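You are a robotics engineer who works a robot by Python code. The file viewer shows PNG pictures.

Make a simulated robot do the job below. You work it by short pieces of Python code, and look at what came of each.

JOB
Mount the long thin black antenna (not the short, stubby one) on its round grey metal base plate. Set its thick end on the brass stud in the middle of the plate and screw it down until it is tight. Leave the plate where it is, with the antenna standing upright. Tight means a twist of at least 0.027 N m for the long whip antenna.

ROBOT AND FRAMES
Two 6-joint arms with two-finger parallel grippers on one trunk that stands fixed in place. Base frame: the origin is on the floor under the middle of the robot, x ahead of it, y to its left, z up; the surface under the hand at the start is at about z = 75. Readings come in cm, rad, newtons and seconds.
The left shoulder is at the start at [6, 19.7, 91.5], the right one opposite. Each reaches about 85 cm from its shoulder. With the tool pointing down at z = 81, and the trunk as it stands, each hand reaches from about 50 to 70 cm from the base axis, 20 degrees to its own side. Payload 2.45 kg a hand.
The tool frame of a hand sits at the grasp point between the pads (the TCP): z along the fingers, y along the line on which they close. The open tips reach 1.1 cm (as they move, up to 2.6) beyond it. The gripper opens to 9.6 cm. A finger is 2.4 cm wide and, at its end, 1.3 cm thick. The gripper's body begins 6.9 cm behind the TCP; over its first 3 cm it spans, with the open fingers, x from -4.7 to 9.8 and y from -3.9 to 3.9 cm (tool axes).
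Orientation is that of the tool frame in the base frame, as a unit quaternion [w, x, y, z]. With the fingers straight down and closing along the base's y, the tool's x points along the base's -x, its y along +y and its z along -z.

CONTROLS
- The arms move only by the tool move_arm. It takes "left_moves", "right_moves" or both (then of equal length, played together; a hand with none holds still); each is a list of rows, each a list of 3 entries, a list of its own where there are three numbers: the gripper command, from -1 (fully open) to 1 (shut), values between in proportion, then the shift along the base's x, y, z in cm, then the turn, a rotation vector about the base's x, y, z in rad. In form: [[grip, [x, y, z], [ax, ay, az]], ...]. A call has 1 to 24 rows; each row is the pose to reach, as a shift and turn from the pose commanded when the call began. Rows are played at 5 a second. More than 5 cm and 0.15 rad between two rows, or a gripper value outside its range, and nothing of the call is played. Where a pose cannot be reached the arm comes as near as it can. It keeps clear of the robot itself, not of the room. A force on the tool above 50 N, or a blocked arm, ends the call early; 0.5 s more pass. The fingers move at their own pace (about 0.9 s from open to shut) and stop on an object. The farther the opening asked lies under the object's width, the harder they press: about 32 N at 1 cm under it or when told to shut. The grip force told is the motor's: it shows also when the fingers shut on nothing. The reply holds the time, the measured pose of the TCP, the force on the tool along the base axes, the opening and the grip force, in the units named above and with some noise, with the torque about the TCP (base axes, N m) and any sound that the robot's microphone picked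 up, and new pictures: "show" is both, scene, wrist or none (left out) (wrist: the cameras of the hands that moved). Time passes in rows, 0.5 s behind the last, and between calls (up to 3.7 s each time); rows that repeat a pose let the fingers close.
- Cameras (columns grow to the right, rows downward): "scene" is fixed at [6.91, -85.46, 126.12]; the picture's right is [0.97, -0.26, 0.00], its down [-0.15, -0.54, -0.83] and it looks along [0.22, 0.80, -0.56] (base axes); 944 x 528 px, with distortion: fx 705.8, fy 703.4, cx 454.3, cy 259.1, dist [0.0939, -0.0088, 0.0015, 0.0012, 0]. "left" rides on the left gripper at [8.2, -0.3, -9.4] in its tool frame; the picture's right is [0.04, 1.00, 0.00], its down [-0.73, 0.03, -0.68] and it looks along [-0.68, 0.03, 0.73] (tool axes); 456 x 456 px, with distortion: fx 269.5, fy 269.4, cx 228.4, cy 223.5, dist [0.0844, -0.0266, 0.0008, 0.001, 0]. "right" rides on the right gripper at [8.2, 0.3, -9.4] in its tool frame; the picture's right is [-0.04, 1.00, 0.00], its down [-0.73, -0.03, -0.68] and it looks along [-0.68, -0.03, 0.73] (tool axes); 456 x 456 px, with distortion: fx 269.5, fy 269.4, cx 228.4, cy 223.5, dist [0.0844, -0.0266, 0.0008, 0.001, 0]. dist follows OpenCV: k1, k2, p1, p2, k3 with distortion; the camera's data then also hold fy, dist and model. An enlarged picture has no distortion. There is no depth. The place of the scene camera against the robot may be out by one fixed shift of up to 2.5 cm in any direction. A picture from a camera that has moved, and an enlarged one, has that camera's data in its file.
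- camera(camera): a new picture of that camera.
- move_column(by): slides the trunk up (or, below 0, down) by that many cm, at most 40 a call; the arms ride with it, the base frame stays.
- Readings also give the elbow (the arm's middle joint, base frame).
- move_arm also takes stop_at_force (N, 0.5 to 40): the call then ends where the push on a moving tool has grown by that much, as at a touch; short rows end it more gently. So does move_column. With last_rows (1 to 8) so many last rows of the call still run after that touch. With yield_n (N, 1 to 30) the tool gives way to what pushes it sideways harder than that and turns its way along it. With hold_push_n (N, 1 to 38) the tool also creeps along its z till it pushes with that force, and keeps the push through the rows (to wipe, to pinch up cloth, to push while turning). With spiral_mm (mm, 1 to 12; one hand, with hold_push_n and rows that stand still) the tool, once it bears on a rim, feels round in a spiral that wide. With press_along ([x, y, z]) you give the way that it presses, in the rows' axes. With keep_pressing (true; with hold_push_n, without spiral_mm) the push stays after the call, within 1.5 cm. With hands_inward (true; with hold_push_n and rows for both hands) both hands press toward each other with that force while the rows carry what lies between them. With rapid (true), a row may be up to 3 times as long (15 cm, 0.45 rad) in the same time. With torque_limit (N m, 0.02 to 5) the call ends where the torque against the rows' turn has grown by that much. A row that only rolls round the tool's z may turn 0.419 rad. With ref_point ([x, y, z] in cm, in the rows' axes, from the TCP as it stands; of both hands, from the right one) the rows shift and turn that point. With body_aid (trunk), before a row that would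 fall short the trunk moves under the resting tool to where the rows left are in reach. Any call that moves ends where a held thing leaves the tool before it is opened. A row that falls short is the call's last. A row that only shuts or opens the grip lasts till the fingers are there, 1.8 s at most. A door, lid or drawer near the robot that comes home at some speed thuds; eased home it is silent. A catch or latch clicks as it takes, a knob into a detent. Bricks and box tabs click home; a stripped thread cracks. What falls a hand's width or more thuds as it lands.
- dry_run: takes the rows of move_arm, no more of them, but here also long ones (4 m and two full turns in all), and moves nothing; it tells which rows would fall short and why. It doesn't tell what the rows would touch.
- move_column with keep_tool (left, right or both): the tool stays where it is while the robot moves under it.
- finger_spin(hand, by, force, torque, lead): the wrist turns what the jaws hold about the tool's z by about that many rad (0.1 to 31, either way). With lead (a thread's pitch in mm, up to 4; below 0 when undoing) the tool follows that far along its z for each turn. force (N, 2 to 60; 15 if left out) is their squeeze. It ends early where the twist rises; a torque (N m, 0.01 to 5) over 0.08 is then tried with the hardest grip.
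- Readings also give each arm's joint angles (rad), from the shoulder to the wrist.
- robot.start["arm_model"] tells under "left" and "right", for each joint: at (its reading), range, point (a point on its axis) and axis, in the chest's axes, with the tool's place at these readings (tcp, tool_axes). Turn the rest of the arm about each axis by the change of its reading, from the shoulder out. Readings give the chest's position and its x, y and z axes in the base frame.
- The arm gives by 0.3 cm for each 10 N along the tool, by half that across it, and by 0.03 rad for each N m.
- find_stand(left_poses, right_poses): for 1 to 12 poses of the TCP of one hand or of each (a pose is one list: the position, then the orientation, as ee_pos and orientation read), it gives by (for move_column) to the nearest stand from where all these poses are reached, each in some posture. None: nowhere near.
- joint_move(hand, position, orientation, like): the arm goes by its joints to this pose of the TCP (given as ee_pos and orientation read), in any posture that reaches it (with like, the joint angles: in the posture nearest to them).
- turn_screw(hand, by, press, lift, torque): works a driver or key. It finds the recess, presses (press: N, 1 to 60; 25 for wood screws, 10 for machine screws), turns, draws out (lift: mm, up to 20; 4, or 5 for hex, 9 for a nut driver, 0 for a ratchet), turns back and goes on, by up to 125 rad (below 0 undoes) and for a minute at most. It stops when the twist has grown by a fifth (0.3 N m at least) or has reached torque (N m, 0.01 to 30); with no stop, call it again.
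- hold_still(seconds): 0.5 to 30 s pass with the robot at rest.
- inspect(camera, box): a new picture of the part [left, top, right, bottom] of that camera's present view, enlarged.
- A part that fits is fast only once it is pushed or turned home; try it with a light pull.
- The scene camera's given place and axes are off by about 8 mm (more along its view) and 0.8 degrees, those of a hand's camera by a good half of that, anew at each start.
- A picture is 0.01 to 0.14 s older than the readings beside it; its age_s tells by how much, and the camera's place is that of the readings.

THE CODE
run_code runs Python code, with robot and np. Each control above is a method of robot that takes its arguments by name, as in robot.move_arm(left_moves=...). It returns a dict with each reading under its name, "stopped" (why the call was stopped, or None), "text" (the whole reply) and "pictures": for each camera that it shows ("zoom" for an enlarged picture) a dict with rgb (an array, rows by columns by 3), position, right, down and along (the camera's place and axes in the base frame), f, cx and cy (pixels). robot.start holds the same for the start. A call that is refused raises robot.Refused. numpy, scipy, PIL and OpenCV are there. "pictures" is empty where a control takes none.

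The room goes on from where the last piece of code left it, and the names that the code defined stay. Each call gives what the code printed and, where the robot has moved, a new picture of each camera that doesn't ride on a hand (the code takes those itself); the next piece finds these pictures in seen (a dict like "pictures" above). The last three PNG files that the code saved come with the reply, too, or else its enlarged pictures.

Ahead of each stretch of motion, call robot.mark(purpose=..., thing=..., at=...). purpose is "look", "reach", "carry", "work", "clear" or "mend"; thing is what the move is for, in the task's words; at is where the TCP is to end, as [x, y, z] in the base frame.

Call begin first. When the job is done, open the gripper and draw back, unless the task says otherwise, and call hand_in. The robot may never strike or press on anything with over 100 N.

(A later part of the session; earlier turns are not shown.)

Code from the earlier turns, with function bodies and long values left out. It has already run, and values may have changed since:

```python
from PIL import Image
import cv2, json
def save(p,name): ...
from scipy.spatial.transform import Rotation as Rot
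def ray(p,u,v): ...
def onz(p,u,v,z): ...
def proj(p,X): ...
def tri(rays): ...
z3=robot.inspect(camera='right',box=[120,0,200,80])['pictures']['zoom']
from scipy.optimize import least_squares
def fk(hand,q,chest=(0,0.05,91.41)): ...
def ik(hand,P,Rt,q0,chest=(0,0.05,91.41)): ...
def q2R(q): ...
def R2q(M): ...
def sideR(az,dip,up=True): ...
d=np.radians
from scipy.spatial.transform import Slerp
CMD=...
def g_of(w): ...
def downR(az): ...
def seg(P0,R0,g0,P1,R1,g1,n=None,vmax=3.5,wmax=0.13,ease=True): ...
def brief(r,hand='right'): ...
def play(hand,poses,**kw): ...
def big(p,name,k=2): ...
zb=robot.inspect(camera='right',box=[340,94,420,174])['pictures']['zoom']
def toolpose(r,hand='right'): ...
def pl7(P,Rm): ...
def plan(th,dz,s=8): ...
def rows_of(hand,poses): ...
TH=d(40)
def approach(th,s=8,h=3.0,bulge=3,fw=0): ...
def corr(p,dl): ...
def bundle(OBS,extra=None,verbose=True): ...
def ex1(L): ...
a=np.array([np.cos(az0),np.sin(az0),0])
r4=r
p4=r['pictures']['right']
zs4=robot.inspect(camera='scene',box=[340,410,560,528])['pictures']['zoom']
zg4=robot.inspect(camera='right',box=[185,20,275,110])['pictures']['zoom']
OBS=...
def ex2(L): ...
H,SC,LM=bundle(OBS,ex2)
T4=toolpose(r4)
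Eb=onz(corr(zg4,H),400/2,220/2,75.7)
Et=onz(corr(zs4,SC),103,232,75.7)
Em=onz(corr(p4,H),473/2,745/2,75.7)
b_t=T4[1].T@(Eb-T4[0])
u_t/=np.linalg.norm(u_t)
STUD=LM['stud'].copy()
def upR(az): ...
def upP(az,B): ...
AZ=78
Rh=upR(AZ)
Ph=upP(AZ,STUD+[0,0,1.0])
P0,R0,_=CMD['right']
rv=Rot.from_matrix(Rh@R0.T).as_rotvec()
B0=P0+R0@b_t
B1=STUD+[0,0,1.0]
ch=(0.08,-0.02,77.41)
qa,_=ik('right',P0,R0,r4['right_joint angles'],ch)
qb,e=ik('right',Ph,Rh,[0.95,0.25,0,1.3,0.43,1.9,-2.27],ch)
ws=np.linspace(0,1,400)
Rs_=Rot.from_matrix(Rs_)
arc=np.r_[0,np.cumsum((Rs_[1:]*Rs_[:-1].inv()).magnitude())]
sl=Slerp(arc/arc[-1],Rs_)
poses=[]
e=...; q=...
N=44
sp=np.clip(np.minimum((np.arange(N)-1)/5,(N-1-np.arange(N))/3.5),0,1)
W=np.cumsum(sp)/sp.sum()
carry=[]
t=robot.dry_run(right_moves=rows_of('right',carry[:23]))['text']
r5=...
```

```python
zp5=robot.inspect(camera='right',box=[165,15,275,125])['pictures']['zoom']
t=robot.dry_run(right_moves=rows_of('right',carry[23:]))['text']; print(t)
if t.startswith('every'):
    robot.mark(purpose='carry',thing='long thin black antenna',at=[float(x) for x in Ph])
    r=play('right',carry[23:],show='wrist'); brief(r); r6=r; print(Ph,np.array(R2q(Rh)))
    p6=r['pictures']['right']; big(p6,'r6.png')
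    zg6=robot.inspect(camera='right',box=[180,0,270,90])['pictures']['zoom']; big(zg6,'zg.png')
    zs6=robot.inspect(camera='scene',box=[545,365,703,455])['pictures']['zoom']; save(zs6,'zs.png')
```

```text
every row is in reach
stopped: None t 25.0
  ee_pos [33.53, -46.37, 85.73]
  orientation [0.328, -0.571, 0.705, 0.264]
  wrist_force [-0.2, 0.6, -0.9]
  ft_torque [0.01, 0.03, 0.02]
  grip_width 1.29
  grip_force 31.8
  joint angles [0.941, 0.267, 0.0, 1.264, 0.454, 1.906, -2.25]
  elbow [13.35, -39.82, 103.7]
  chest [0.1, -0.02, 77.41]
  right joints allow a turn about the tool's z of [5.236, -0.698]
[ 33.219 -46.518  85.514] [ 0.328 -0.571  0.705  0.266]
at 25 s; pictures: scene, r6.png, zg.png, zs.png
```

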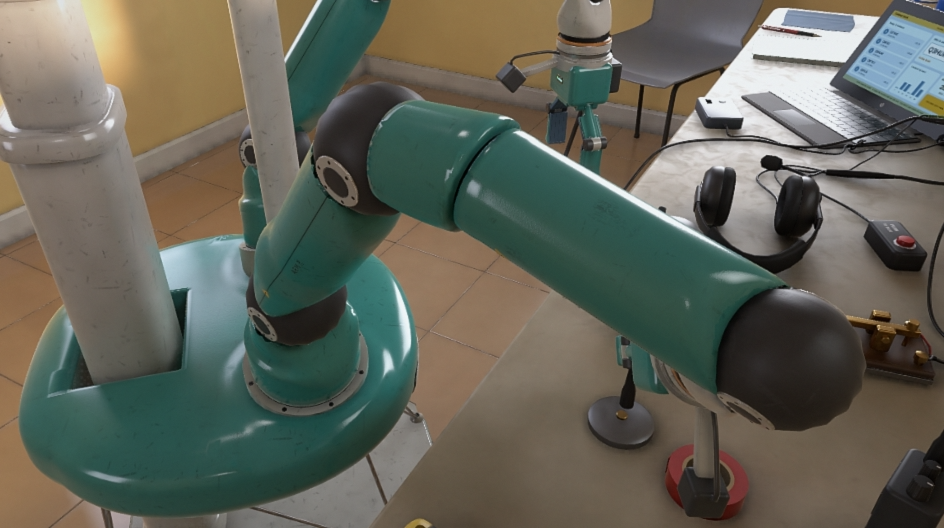

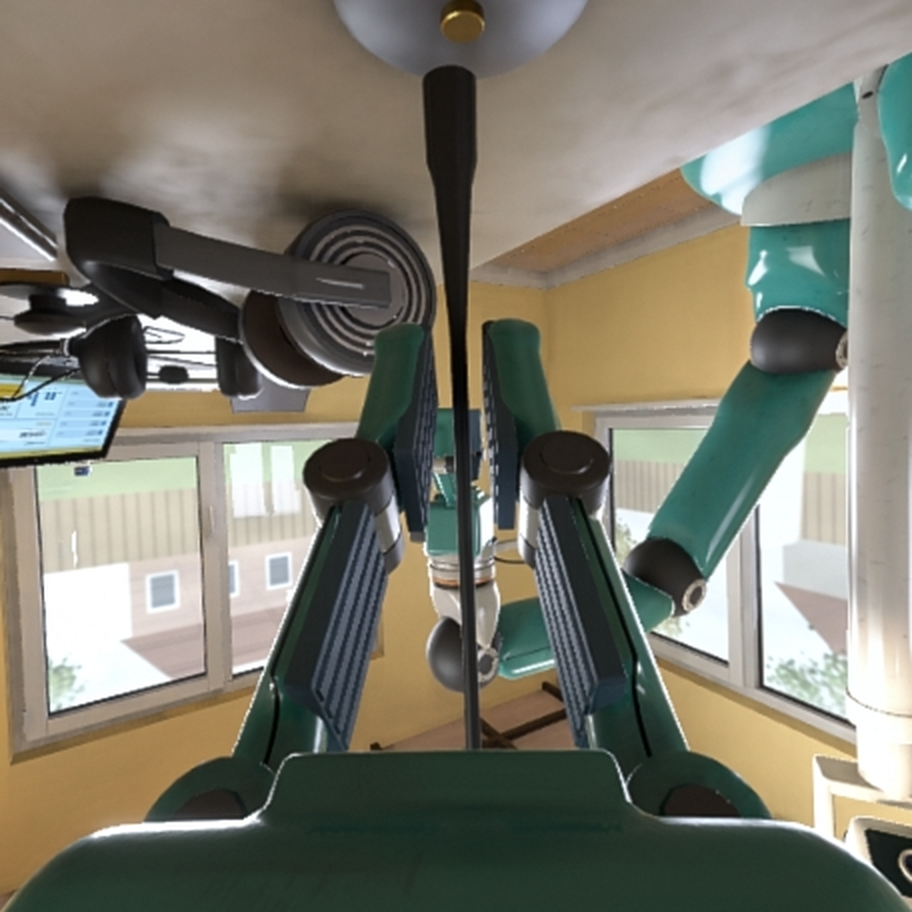

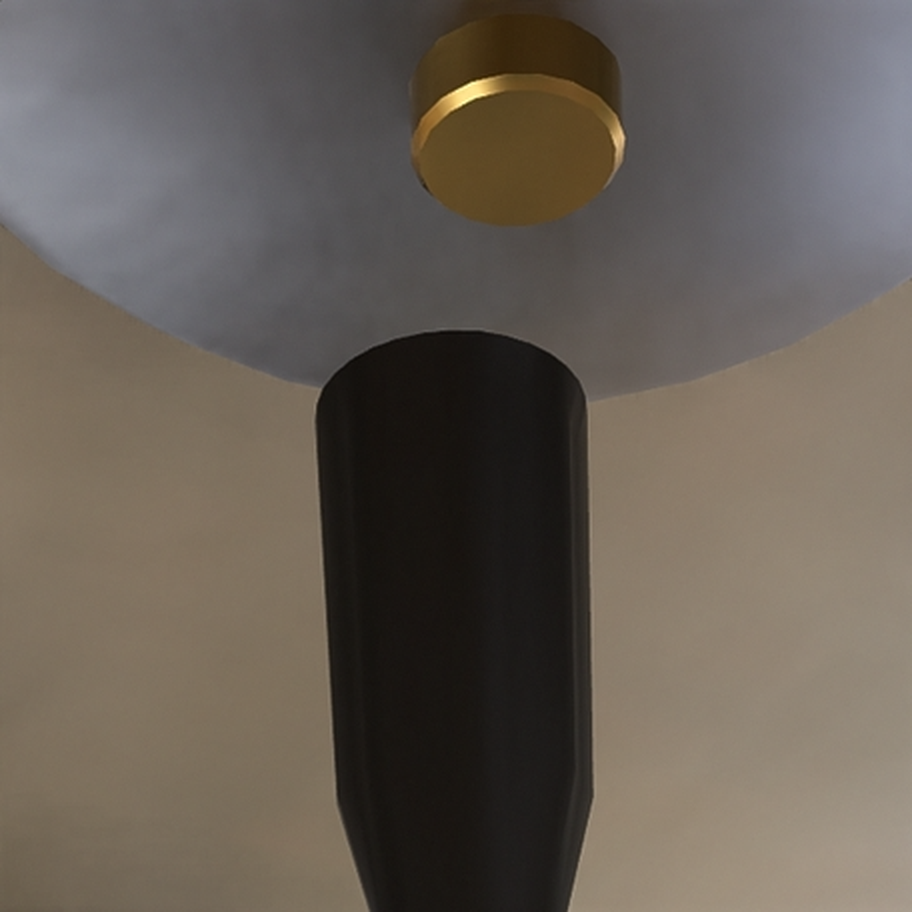

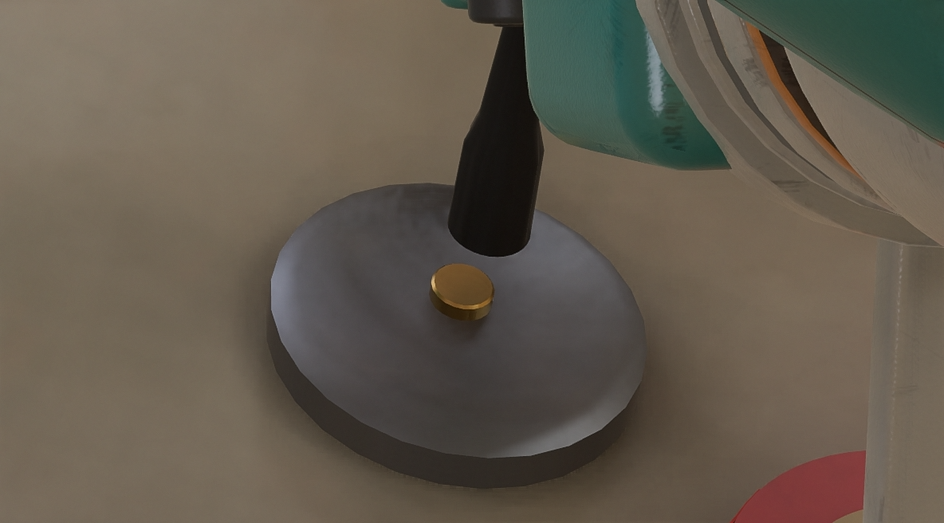

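```python
T5=toolpose(r5);T6=toolpose(r6)
print('meas-cmd',T5[0]-carry[22][0],T6[0]-Ph,Rot.from_matrix(T5[1]@carry[22][1].T).as_rotvec(),Rot.from_matrix(T6[1]@Rh.T).as_rotvec(),p6['position'],zg6['position'])
OBS+=[('h',6,zg6,'stud',517.5/2,159/2,1.5,None),('s',None,zs6,'stud',462.5,284.5,1.0,None),
      ('h',6,zg6,'base',452/2,412/2,1.5,T6),('s',6,zs6,'base',489,227,2,T6)]
def ex3(L): return ex2(L)+list((L['base']-b_t)/0.08)
H,SC,LM=bundle(OBS,ex3)
Bw=T6[0]+T6[1]@LM['base']; print('base now',Bw,'stud',LM['stud'],'diff',LM['stud']-Bw,'axis',T6[1]@u_t)
def circ(C,rad,n=60): t=np.linspace(0,2*np.pi,n,endpoint=False); return np.array(C)+rad*np.stack([np.cos(t),np.sin(t),0*t],1)
def overlay(p,dl,sets,name,k=1):
    im=cv2.resize(np.array(p['rgb']),None,fx=k,fy=k,interpolation=cv2.INTER_CUBIC); im=(255*(im/255.)**0.7).astype(np.uint8); pc=corr(p,dl)
    for X,col in sets:
        for u,v in proj(pc,X): cv2.circle(im,(int(round(u*k)),int(round(v*k))),1,col,-1)
    Image.fromarray(im).save(name)
sets=[(circ(LM['stud'],0.46,30),(0,255,0)),(circ(Bw,0.65,30),(255,0,0)),(circ(LM['stud']-[0,0,0.4],3.0),(0,255,255)),(circ(LM['stud']-[0,0,1.2],3.0),(255,255,0))]
overlay(zg6,H,sets,'o1.png',2); overlay(zs6,SC,sets,'o2.png')
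```

```text
meas-cmd [0.087 0.208 0.107] [0.311 0.148 0.216] [-0.     0.003  0.002] [-0.002 -0.002 -0.001] [ 30.55 -58.44  85.6 ] [ 30.55 -58.44  85.6 ]
hand [-0.088 -0.17   0.721] [-0.792 -0.206  0.346] sd [0.045 0.08  0.073] [0.19  0.198 0.145]
scene [-0.774  0.944 -0.101] [-0.014  0.143 -0.27 ] cost 20.579983035782114
stud [ 33.634 -44.391  76.409] [0.05  0.056 0.075]
eR [ 23.82  -58.237  75.709] [0.057 0.059 0.101]
eL [ 24.766 -57.334  75.707] [0.059 0.054 0.1  ]
cR [ 22.574 -56.941  75.714] [0.053 0.053 0.101]
cL [ 23.47  -56.08   75.712] [0.054 0.049 0.1  ]
neck [ 20.04  -53.533  75.71 ] [0.056 0.055 0.096]
hole [ 12.484 -52.779  78.196] [0.057 0.057 0.122]
tape [ 37.215 -52.661  76.885] [0.113 0.099 0.172]
knob [ 55.604 -36.353  80.569] [0.428 0.277 0.425]
btn [ 78.968 -27.429  77.988] [0.88  0.534 0.623]
A_tip_lo [-1.232 -1.12   2.464] [0.029 0.02  0.078]
B_tip_lo [-1.233  1.127  2.463] [0.032 0.021 0.08 ]
A_tip_hi [ 1.226 -1.116  2.463] [0.027 0.022 0.08 ]
B_tip_hi [1.225 1.121 2.462] [0.031 0.023 0.083]
A_root_hi [ 1.204 -1.282 -1.793] [0.031 0.021 0.082]
B_root_hi [ 1.205  1.269 -1.793] [0.034 0.023 0.084]
A_root_lo [-1.197 -1.289 -1.798] [0.033 0.019 0.081]
B_root_lo [-1.197  1.283 -1.798] [0.036 0.02  0.083]
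base [ 4.91  -0.019  6.991] [0.033 0.024 0.073]
[]
base now [ 34.02  -44.257  77.467] stud [ 33.634 -44.391  76.409] diff [-0.387 -0.134 -1.058] axis [-0.002  0.002  1.   ]
at 25 s; pictures: o1.png, o2.png
```

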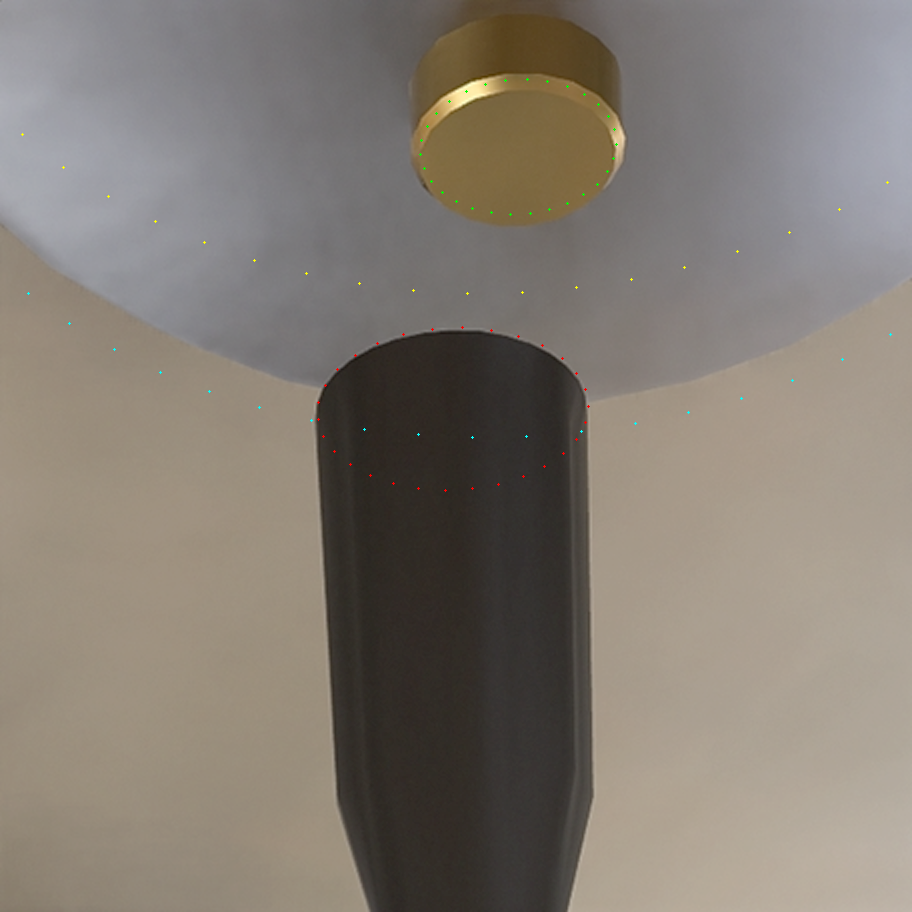

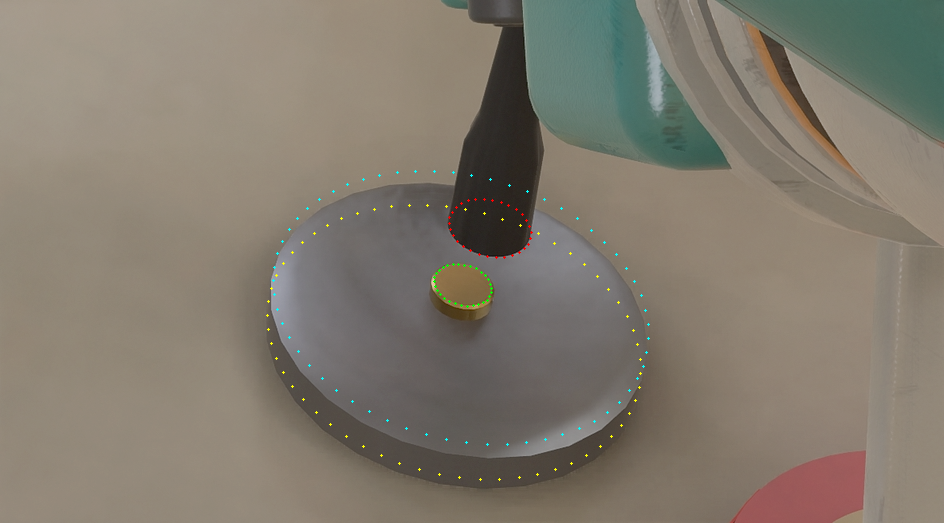

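```python
Pt=Ph+np.array([-0.385,-0.11,-0.8])
robot.mark(purpose='carry',thing='long thin black antenna',at=[float(x) for x in T6[0]+[-0.385,-0.11,-1.05]])
r=play('right',[(Ph+[-0.25,-0.07,-0.3],Rh,1.0),(Ph+[-0.37,-0.1,-0.6],Rh,1.0),(Pt,Rh,1.0)]); brief(r); r7=r; T7=toolpose(r)
zg7=robot.inspect(camera='right',box=[180,0,270,90])['pictures']['zoom']
zs7=robot.inspect(camera='scene',box=[545,365,703,455])['pictures']['zoom']
Bw=T7[0]+T7[1]@LM['base']; print(Bw,LM['stud']-Bw)
Bd=Bw.copy(); Bd[2]=LM['stud'][2]
sets=[(circ(Bd,0.46,30),(0,255,0)),(circ(Bw,0.65,30),(255,0,0))]
overlay(zg7,H,sets,'o1.png',2); overlay(zs7,SC,sets,'o2.png')
```

```text
stopped: None t 25.9
  ee_pos [32.87, -46.47, 84.96]
  orientation [0.331, -0.57, 0.704, 0.264]
  wrist_force [-0.2, -0.1, 2.8]
  ft_torque [0.15, -0.05, -0.02]
  grip_width 1.29
  grip_force 32.0
  joint angles [0.962, 0.262, 0.0, 1.299, 0.449, 1.888, -2.281]
  elbow [13.03, -39.67, 103.64]
  chest [0.09, -0.02, 77.42]
  right joints allow a turn about the tool's z of [5.236, -0.698]
[ 33.4   -44.32   76.709] [ 0.233 -0.072 -0.3  ]
at 26 s; pictures: scene, o1.png, o2.png
```

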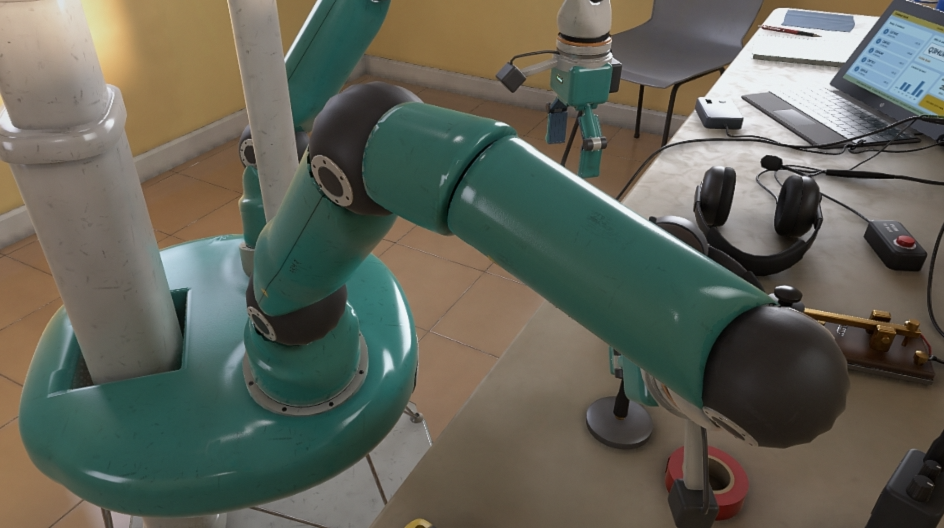

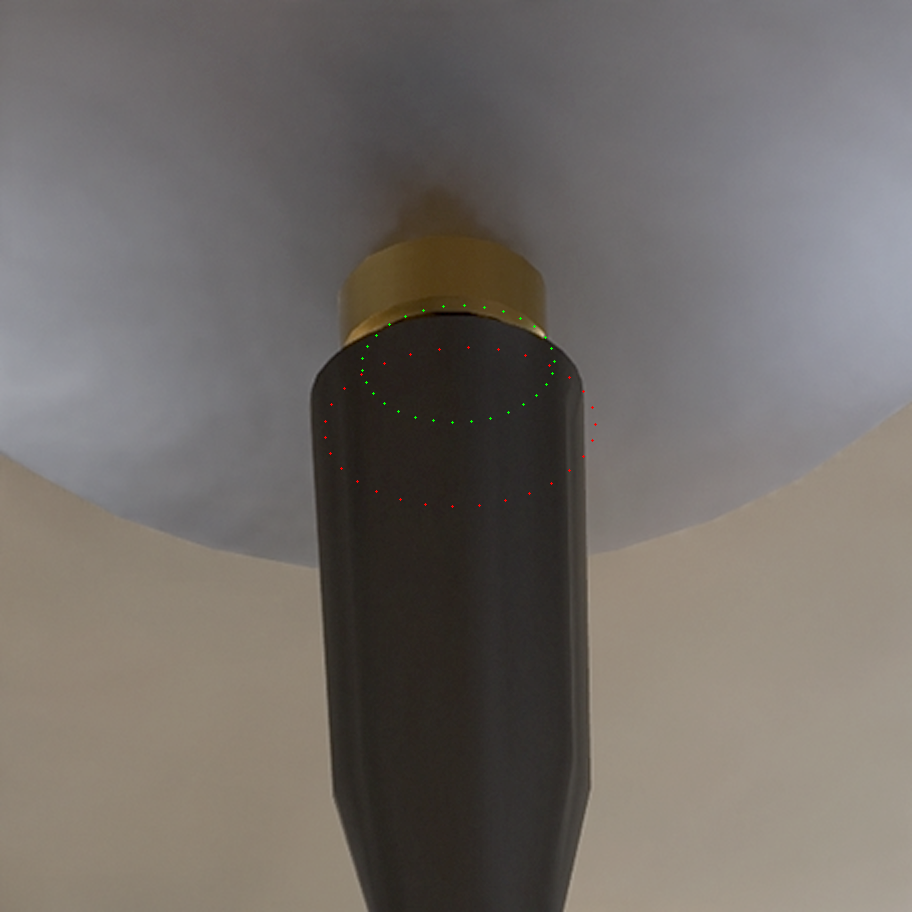

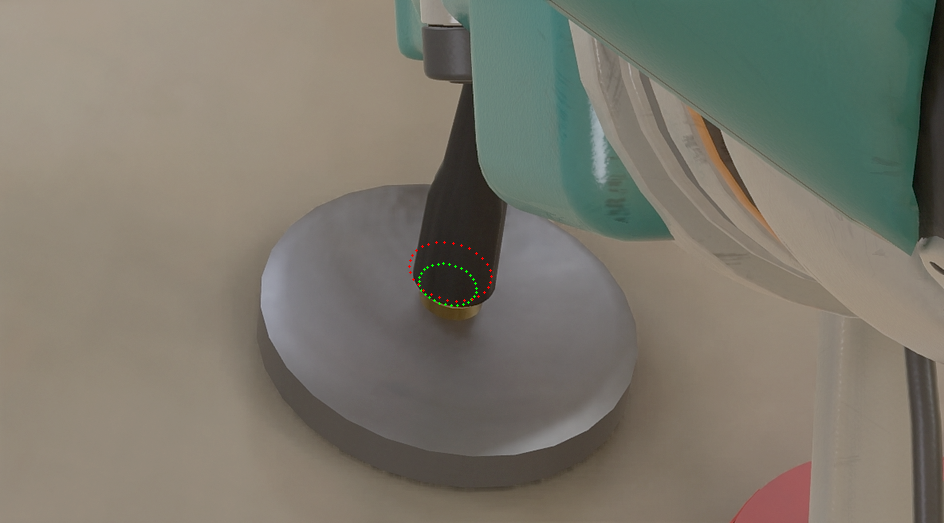

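```python
gp_t=b_t+7.6*u_t; gp_t[1]=0.0
def sweep(angs):
    Pc,Rc,_=CMD['right']; C=Pc+Rc@gp_t; out=[]
    for an in angs:
        Rt=Rot.from_rotvec([0,0,-d(an)]).as_matrix()@Rc; out.append((C-Rt@gp_t,Rt,1.0))
    return out
poses=sweep(np.cumsum([3,6,7.5,7.5,7.5,7.5,7.5,7.5,7.5,7.5,6,3]))
t=robot.dry_run(right_moves=rows_of('right',sweep(np.linspace(7,156,23))))['text']; print(t)
robot.mark(purpose='work',thing='long thin black antenna',at=[float(x) for x in poses[-1][0]])
r=play('right',poses,hold_push_n=2.5,press_along=[0,0,-1],show='wrist'); brief(r); r8=r; T8=toolpose(r); print(poses[-1][0],np.array(R2q(poses[-1][1])))
last=poses[-1]
zg8=robot.inspect(camera='right',box=[180,0,270,90])['pictures']['zoom']
zs8=robot.inspect(camera='scene',box=[545,365,703,455])['pictures']['zoom']
Bw=T8[0]+T8[1]@LM['base']; print(Bw,T8[0]+T8[1]@gp_t)
sets=[(circ(Bw,0.65,30),(255,0,0))]
overlay(zg8,H,sets,'o1.png',2); overlay(zs8,SC,sets,'o2.png')
```

```text
every row is in reach
stopped: None t 28.7
  ee_pos [31.17, -44.32, 84.82]
  orientation [0.423, 0.001, 0.906, -0.005]
  wrist_force [0.2, -0.5, 4.4]
  ft_torque [0.01, -0.01, -0.05]
  grip_width 1.29
  grip_force 31.8
  joint angles [1.087, -0.44, 0.0, 2.243, 0.901, 0.82, -1.712]
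  elbow [0.84, -21.62, 111.05]
  chest [0.08, -0.01, 77.42]
  right joints allow a turn about the tool's z of [4.712, -1.222]
[ 31.115 -44.506  84.714] [0.422 0.    0.907 0.   ]
[ 33.377 -44.42   76.567] [ 33.341 -44.338  84.204]
at 29 s; pictures: scene, o1.png, o2.png
```

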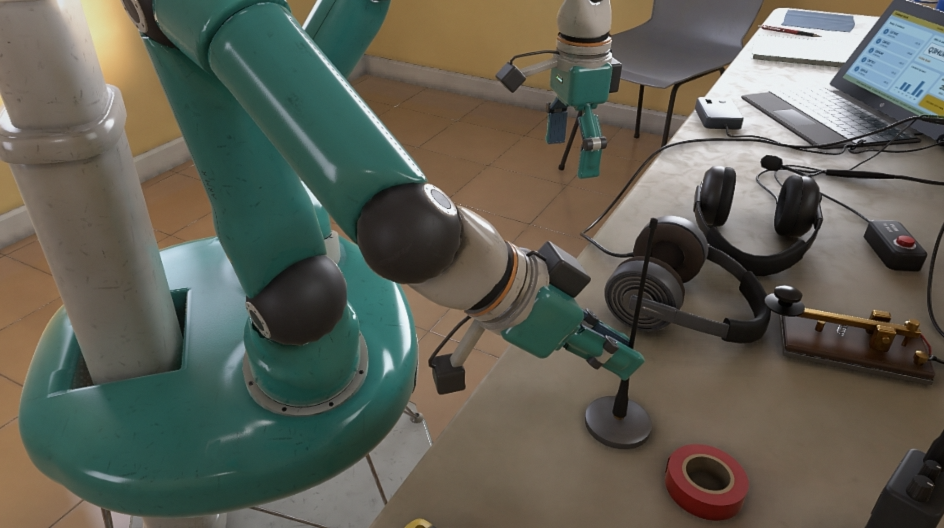

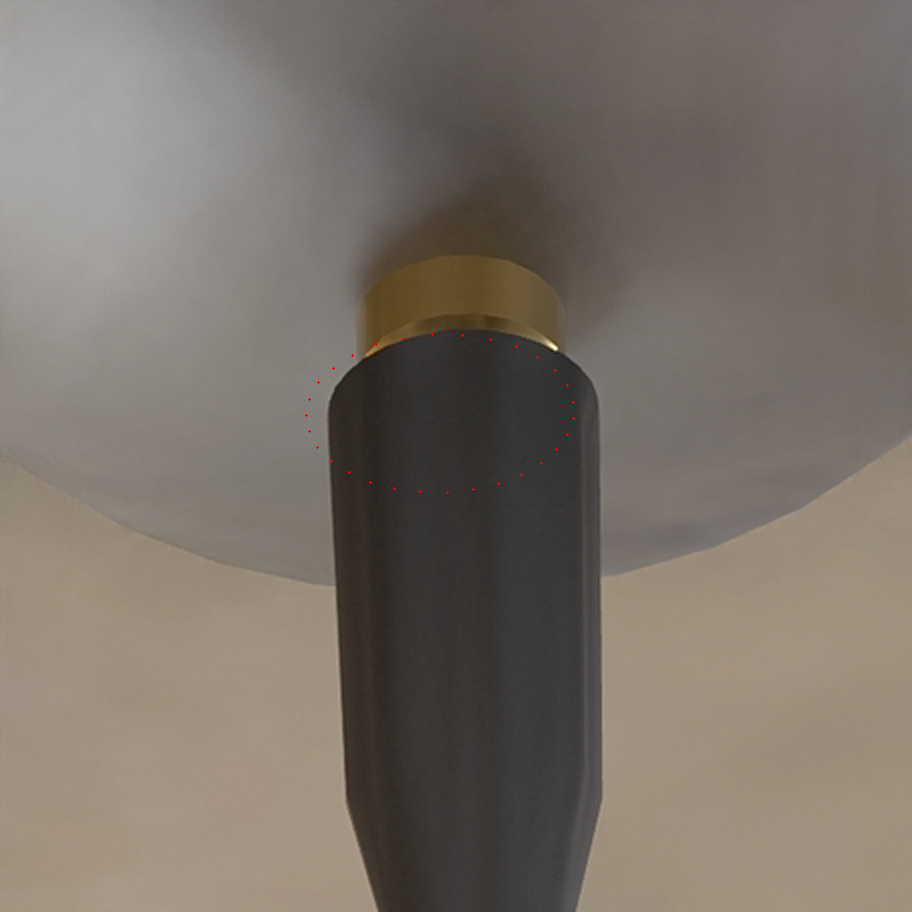

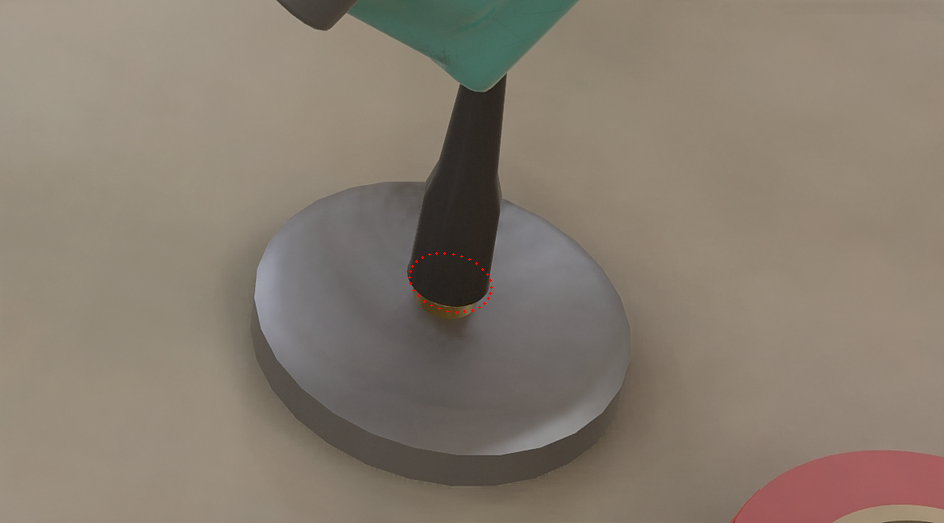

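```python
CMD['right']=[T8[0].copy(),last[1],1.0]
poses=sweep(np.cumsum([3,5,5,4,3.5,3,2.5,2.5,2.5,2.5,3,3.5,4,5,6,7,7,5,3]))
robot.mark(purpose='work',thing='long thin black antenna',at=[float(x) for x in poses[-1][0]])
r=play('right',poses,hold_push_n=2.5,press_along=[0,0,-1],show='wrist'); brief(r); r9=r; T9=toolpose(r); print(poses[-1][0],np.array(R2q(poses[-1][1])))
last=poses[-1]; CMD['right']=[T9[0].copy(),last[1],1.0]
zg9=robot.inspect(camera='right',box=[180,0,270,90])['pictures']['zoom']
zs9=robot.inspect(camera='scene',box=[545,365,703,455])['pictures']['zoom']
Bw=T9[0]+T9[1]@LM['base']; print(Bw,T9[0]+T9[1]@gp_t)
sets=[(circ(Bw,0.65,30),(255,0,0))]
overlay(zg9,H,sets,'o1.png',2); overlay(zs9,SC,sets,'o2.png')
```

```text
stopped: None t 32.8
  ee_pos [32.87, -42.2, 84.85]
  orientation [0.33, 0.564, 0.708, -0.266]
  wrist_force [-0.8, 0.1, 2.8]
  ft_torque [0.01, 0.05, -0.01]
  grip_width 1.29
  grip_force 31.6
  joint angles [-0.082, -0.202, 0.0, 2.295, -1.306, 1.318, 1.958]
  elbow [2.75, -31.53, 108.72]
  chest [0.1, -0.01, 77.42]
  right joints allow a turn about the tool's z of [1.047, -4.887]
[ 32.851 -42.206  84.82 ] [ 0.33   0.564  0.71  -0.263]
[ 33.309 -44.382  76.602] [ 33.349 -44.319  84.239]
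at 33 s; pictures: scene, o1.png, o2.png
```

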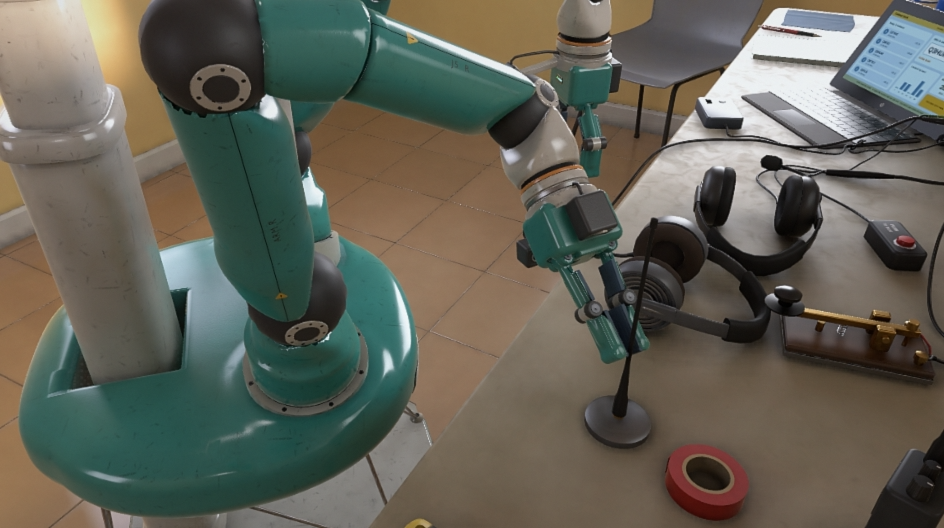

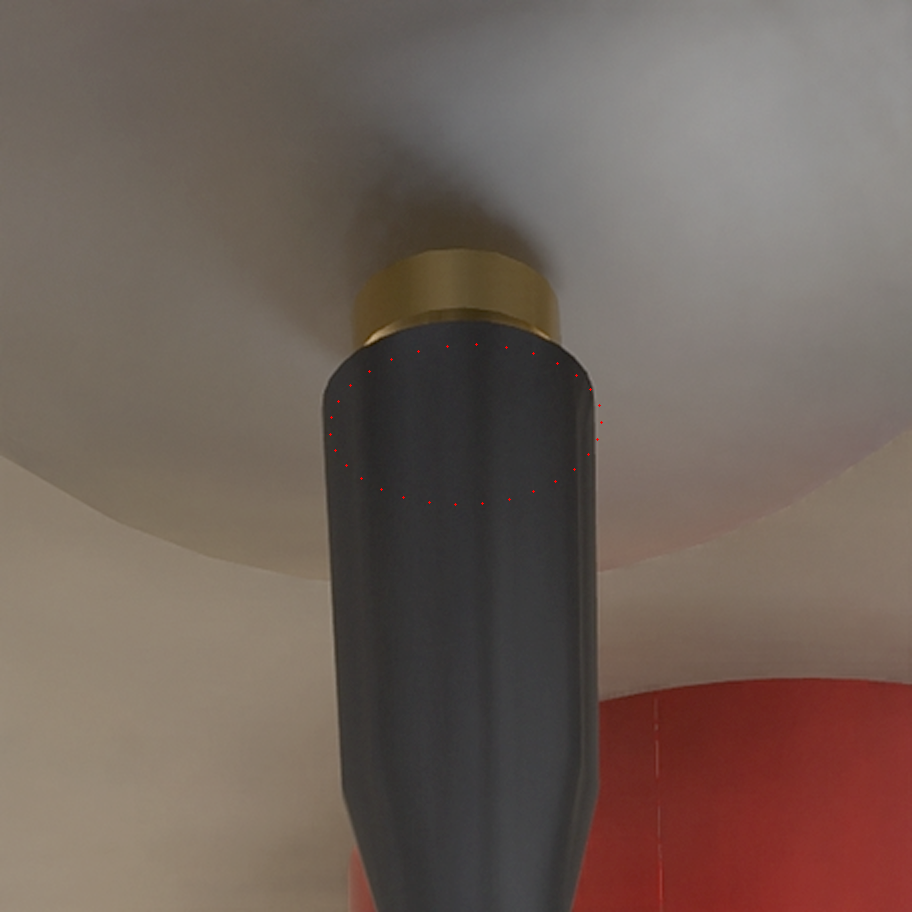

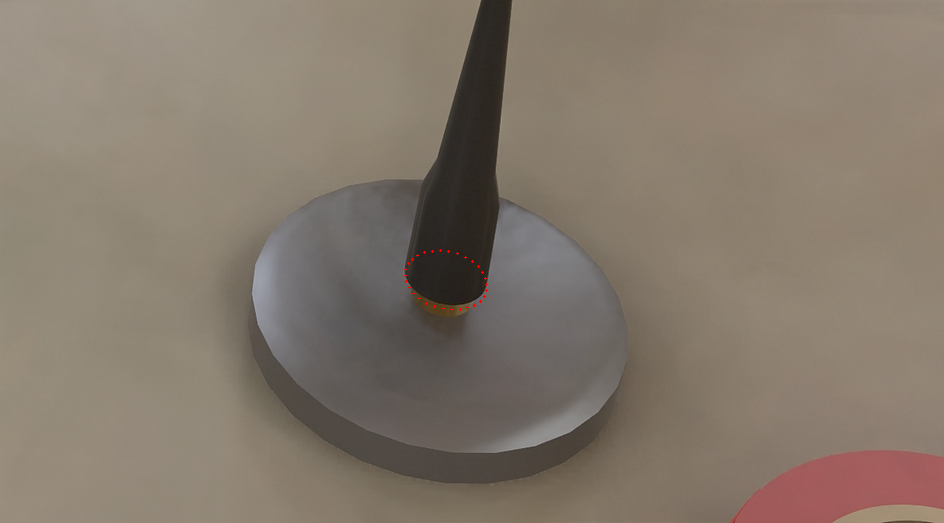

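```python
def crop(p,u,v,w=70,h=55,k=4):
    im=np.array(p['rgb'])[v-h:v+h,u-w:u+w]; im=(255*(im/255.)**0.6).astype(np.uint8); return cv2.resize(im,None,fx=k,fy=k,interpolation=cv2.INTER_CUBIC)
def gap(p,u,v0,v1):
    im=np.array(p['rgb']).astype(float)[v0:v1,u-4:u+5].mean(1); y=im[:,0]-im[:,2]
    return y
for p,u in ((zg7,223),(zg8,231),(zg9,228)): print(np.round(gap(p,u,112,172)).astype(int))
Image.fromarray(np.vstack([crop(zg7,223,155),crop(zg8,231,164),crop(zg9,228,161)])).save('c.png')
zt9=robot.inspect(camera='scene',box=[575,190,733,280])['pictures']['zoom']
Bn=np.array([33.33,-44.28,76.62]); overlay(zt9,SC,[(circ(Bn+[0,0,20.6],0.35,20),(255,0,0))],'o2.png')
```

```text
[25 26 27 28 29 32 36 39 40 40 40 40 40 40 40 40 40 41 41 40 39 40 41 40
 40 41 41 41 41 41 42 41 41 41 40 38 36 35 35 35 35 33 29 21  5  4  5  6
  6  6  6  6  6  6  6  6  6  6  6  6]
[22 22 22 23 23 23 23 23 23 23 24 24 25 25 27 33 39 42 43 44 44 44 44 44
 44 44 44 44 44 45 45 45 45 44 44 44 44 44 44 44 44 44 44 44 42 38 36 34
 33 32 31 27 19 10  5  3  3  3  3  3]
[18 19 19 19 19 19 19 20 20 21 22 24 29 34 36 37 37 37 37 37 37 38 38 38
 37 38 38 38 38 38 38 38 38 38 38 38 38 39 39 39 38 34 30 28 27 27 27 22
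 13  5  1  0  0  0  0  0  0  0  0  0]
at 33 s; pictures: c.png, o2.png
```

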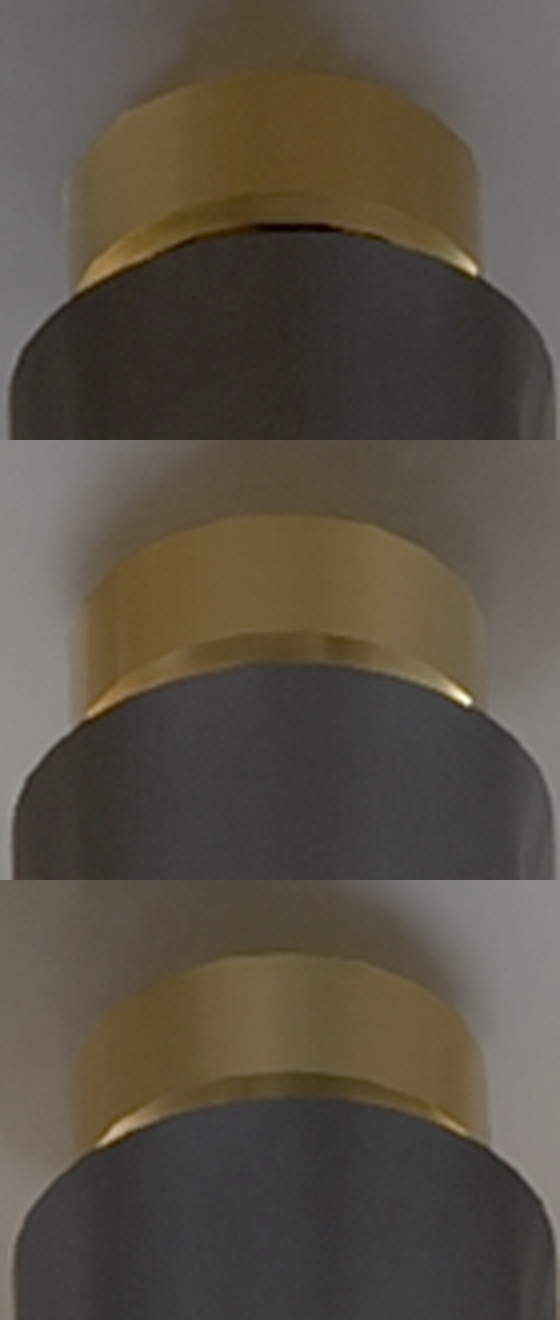

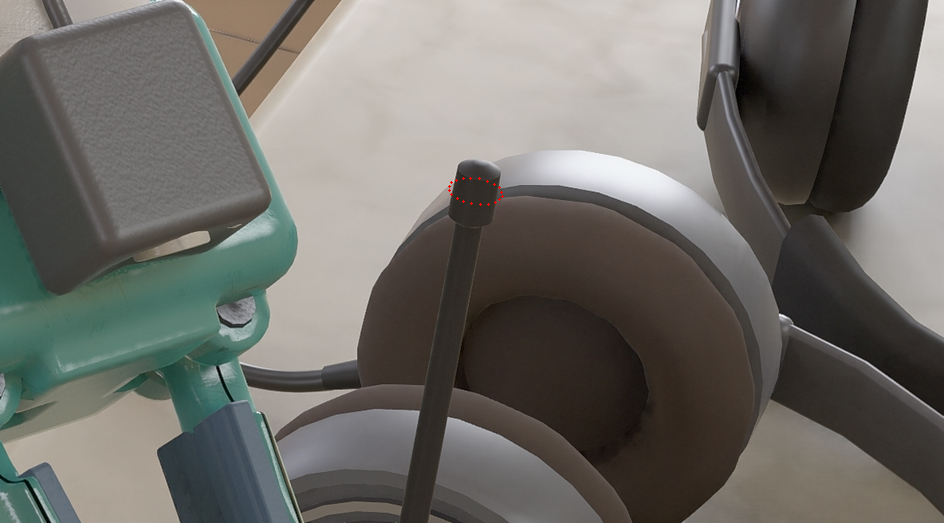

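```python
AX=np.array([33.34,-44.31]); ZT=96.0
Pc,Rc,_=CMD['right']; go=g_of(3.6)
poses=[(Pc+[0,0,0.03],Rc,go)]
Rv=downR(d(-78)); rv=Rot.from_matrix(Rv@Rc.T).as_rotvec(); print(np.linalg.norm(rv))
zs_=[85.8,87.6,89.7,91.6,93.1,94.3,95.1,95.6,95.9,ZT]; ws_=[0,0,0.05,0.17,0.32,0.48,0.64,0.79,0.92,1]; hs=[0.02,0.1,0.25,0.42,0.58,0.72,0.84,0.93,0.98,1]
for z,w,h in zip(zs_,ws_,hs):
    P=np.r_[Pc[:2]+(AX-Pc[:2])*h,z]; Rt=Rot.from_rotvec(rv*w).as_matrix()@Rc; poses.append((P,Rt,go))
    print(P,'whip top in tool',Rt.T@(np.r_[AX,97.5]-P))
for az in -78+np.cumsum([10,20,23,23,23,23,23,23,23,18,8]): poses.append((np.r_[AX,ZT],downR(d(az)),go))
print(az,len(poses))
t=robot.dry_run(right_moves=rows_of('right',poses))['text']; print(t)
if t.startswith('every'):
    robot.mark(purpose='reach',thing='long thin black antenna',at=[float(AX[0]),float(AX[1]),ZT])
    r=play('right',poses,show='wrist'); brief(r); r10=r; T10=toolpose(r); print(np.array(R2q(poses[-1][1])))
    p10=r['pictures']['right']; big(p10,'r10.png')
    zs10=robot.inspect(camera='scene',box=[545,365,703,455])['pictures']['zoom']; save(zs10,'zs.png')
```

```text
0.8711305137558082
[ 32.879 -42.242  85.8  ] whip top in tool [-10.314  -0.013  -5.915]
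[ 32.917 -42.411  87.6  ] whip top in tool [-8.826 -0.013 -4.888]
[ 32.987 -42.728  89.7  ] whip top in tool [-6.839 -0.007 -4.085]
[ 33.067 -43.086  91.6  ] whip top in tool [-4.843  0.002 -3.595]
[ 33.143 -43.424  93.1  ] whip top in tool [-3.21   0.006 -3.144]
[ 33.208 -43.719  94.3  ] whip top in tool [-1.945  0.007 -2.613]
[ 33.265 -43.972  95.1  ] whip top in tool [-1.069  0.006 -2.176]
[ 33.307 -44.162  95.6  ] whip top in tool [-0.494  0.003 -1.841]
[ 33.331 -44.268  95.9  ] whip top in tool [-0.155  0.001 -1.593]
[ 33.34 -44.31  96.  ] whip top in tool [ 0.   0.  -1.5]
139 22
every row is in reach
stopped: None t 38.0
  ee_pos [33.46, -44.14, 95.94]
  orientation [-0.003, 0.937, -0.351, 0.0]
  wrist_force [-0.2, -0.5, -0.4]
  ft_torque [0.01, 0.0, 0.02]
  grip_width 3.58
  grip_force 0.0
  joint angles [0.326, -0.007, 0.0, 1.225, -0.333, 1.794, -2.845]
  elbow [9.17, -32.07, 108.84]
  chest [0.1, -0.02, 77.41]
  right joints allow a turn about the tool's z of [5.76, -0.175]
[ 0.     0.937 -0.35   0.   ]
at 38 s; pictures: scene, r10.png, zs.png
```

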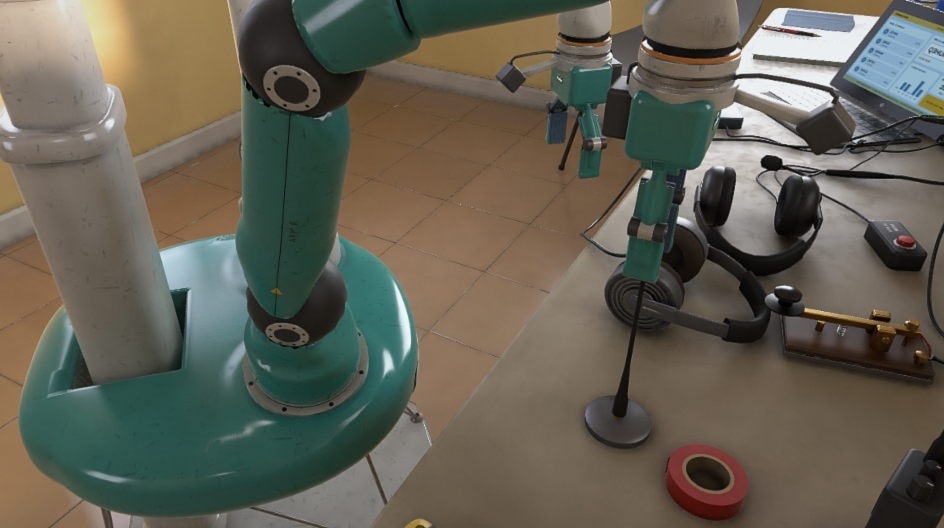

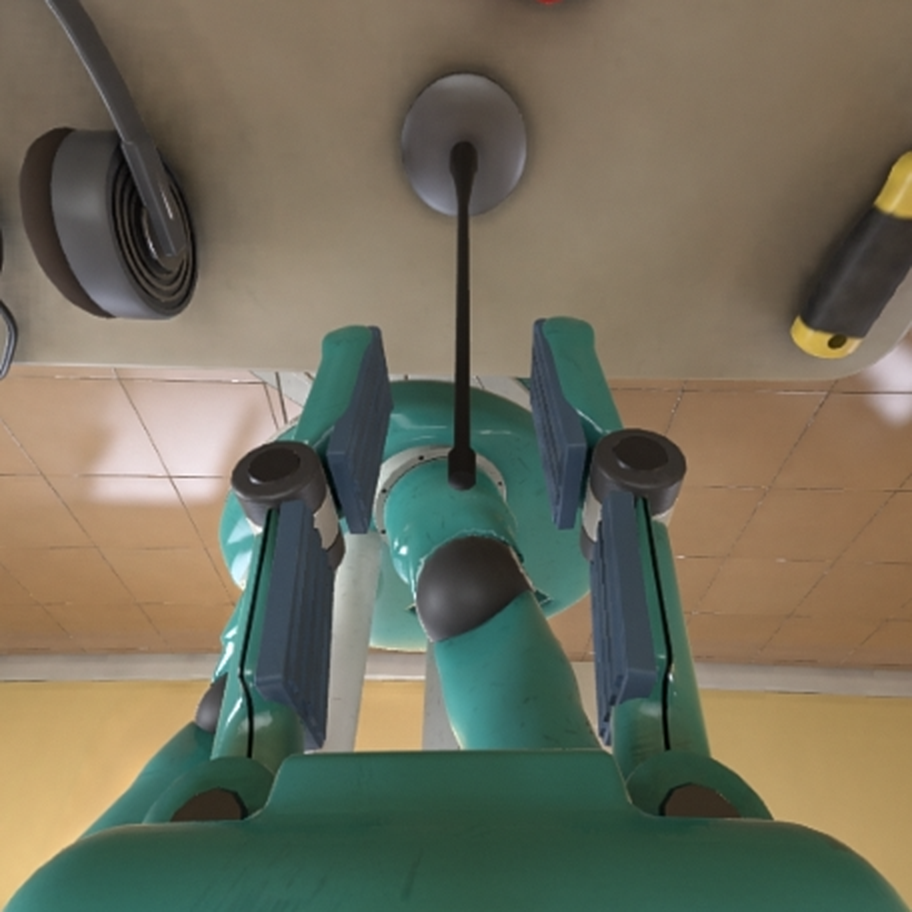

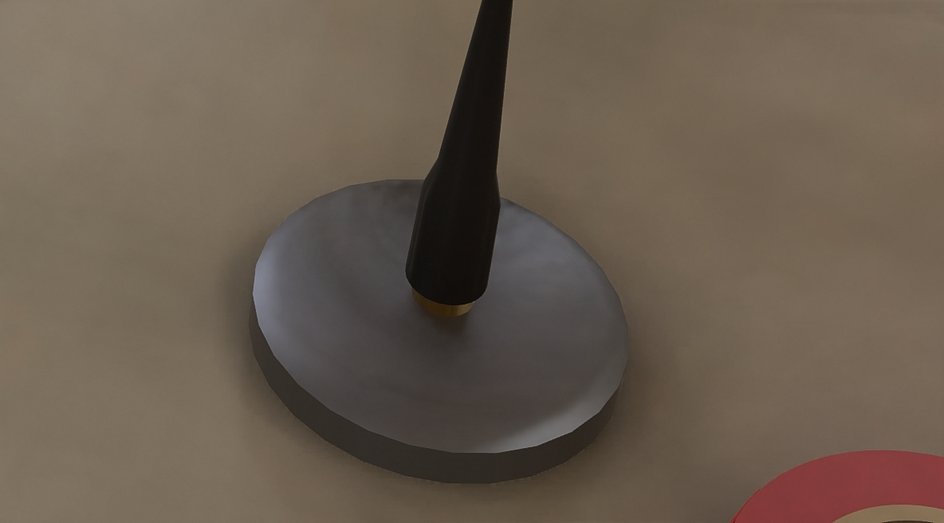

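```python
from scipy.ndimage import map_coordinates
zp10=robot.inspect(camera='right',box=[190,30,274,114])['pictures']['zoom']
zt10=robot.inspect(camera='right',box=[170,150,290,270])['pictures']['zoom']
def platefit(p,dl,C,z=75.7,skip=None,rng=(2.8,3.2)):
    pc=corr(p,dl); im=np.array(p['rgb']).astype(float); im=cv2.GaussianBlur(im,(0,0),0.8); C=np.array(C[:2],float)
    for it in range(3):
        an=np.radians(np.arange(0,360,1.0)); rr=np.linspace(*rng,81) if it==0 else np.linspace(2.92,3.1,73)
        X=np.stack([C[0]+np.outer(np.cos(an),rr),C[1]+np.outer(np.sin(an),rr),np.full((len(an),len(rr)),z)],-1).reshape(-1,3)
        uv=proj(pc,X); I=np.stack([map_coordinates(im[...,c],[uv[:,1],uv[:,0]],order=3,mode='nearest') for c in range(3)],-1).reshape(len(an),len(rr),3)
        G=np.linalg.norm(np.gradient(I,axis=1),axis=2); k=G.argmax(1); w=G.max(1); re=rr[k]; ok=w>np.percentile(w,30)
        s=least_squares(lambda x:(re-x[0]-x[1]*np.cos(an)-x[2]*np.sin(an))[ok],[3,0,0],loss='cauchy',f_scale=0.02); C=C+s.x[1:]
    A=np.stack([an*0+1]+[f(m*an) for m in (1,2,3) for f in (np.cos,np.sin)],1)[ok]; good=np.abs(s.fun)<0.03
    res=s.fun-A@np.linalg.lstsq(A[good],s.fun[good],rcond=None)[0]
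    F={n:np.sum((res*np.exp(1j*n*an[ok]))[good])/good.sum() for n in range(20,41)}; n=max(F,key=lambda n:abs(F[n]))
    return C,round(s.x[0],3),n,round(abs(F[n]),4),round(np.degrees(np.angle(F[n]))/n,2)
for nm,p,dl,C in (('s6',zs6,SC,[33.63,-44.39]),('s7',zs7,SC,[33.48,-44.35]),('s8',zs8,SC,[33.4,-44.3]),('s9',zs9,SC,AX),('s10',zs10,SC,AX),('h0',z3,H,[33.63,-44.39]),('h1',zb,H,[33.63,-44.39]),('h5',zp5,H,[33.63,-44.39]),('h10',zp10,H,AX)): print(nm,platefit(p,dl,C))
ax=np.array([T10[0]+T10[1][:,2]*s for s in np.linspace(-1.5,20.2,40)])
overlay(zt10,H,[(ax,(255,0,0)),(circ(T10[0]+[0,0,1.45],0.32,20),(0,255,0))],'o1.png',2); overlay(zp10,H,[(ax,(255,0,0)),(circ(ax[-1],3.0),(0,255,0))],'o2.png',2); print(ax[0],ax[-1])
```

```text
s6 (array([ 33.644, -44.38 ]), np.float64(3.01), 28, np.float64(0.0038), np.float64(-4.04))
s7 (array([ 33.472, -44.338]), np.float64(2.99), 28, np.float64(0.0036), np.float64(-5.66))
s8 (array([ 33.413, -44.272]), np.float64(3.01), 28, np.float64(0.0038), np.float64(4.59))
s9 (array([ 33.395, -44.217]), np.float64(3.01), 28, np.float64(0.0037), np.float64(3.71))
s10 (array([ 33.407, -44.222]), np.float64(3.011), 28, np.float64(0.004), np.float64(3.85))
h0 (array([ 33.631, -44.389]), np.float64(2.99), 28, np.float64(0.0033), np.float64(-4.11))
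h1 (array([ 33.601, -44.425]), np.float64(3.027), 28, np.float64(0.0036), np.float64(-4.08))
h5 (array([ 33.598, -44.599]), np.float64(3.007), 28, np.float64(0.0038), np.float64(-4.3))
h10 (array([ 33.241, -44.236]), np.float64(3.008), 28, np.float64(0.0036), np.float64(3.91))
[ 33.457 -44.148  97.44 ] [ 33.502 -44.027  75.74 ]
at 38 s; pictures: o1.png, o2.png
```

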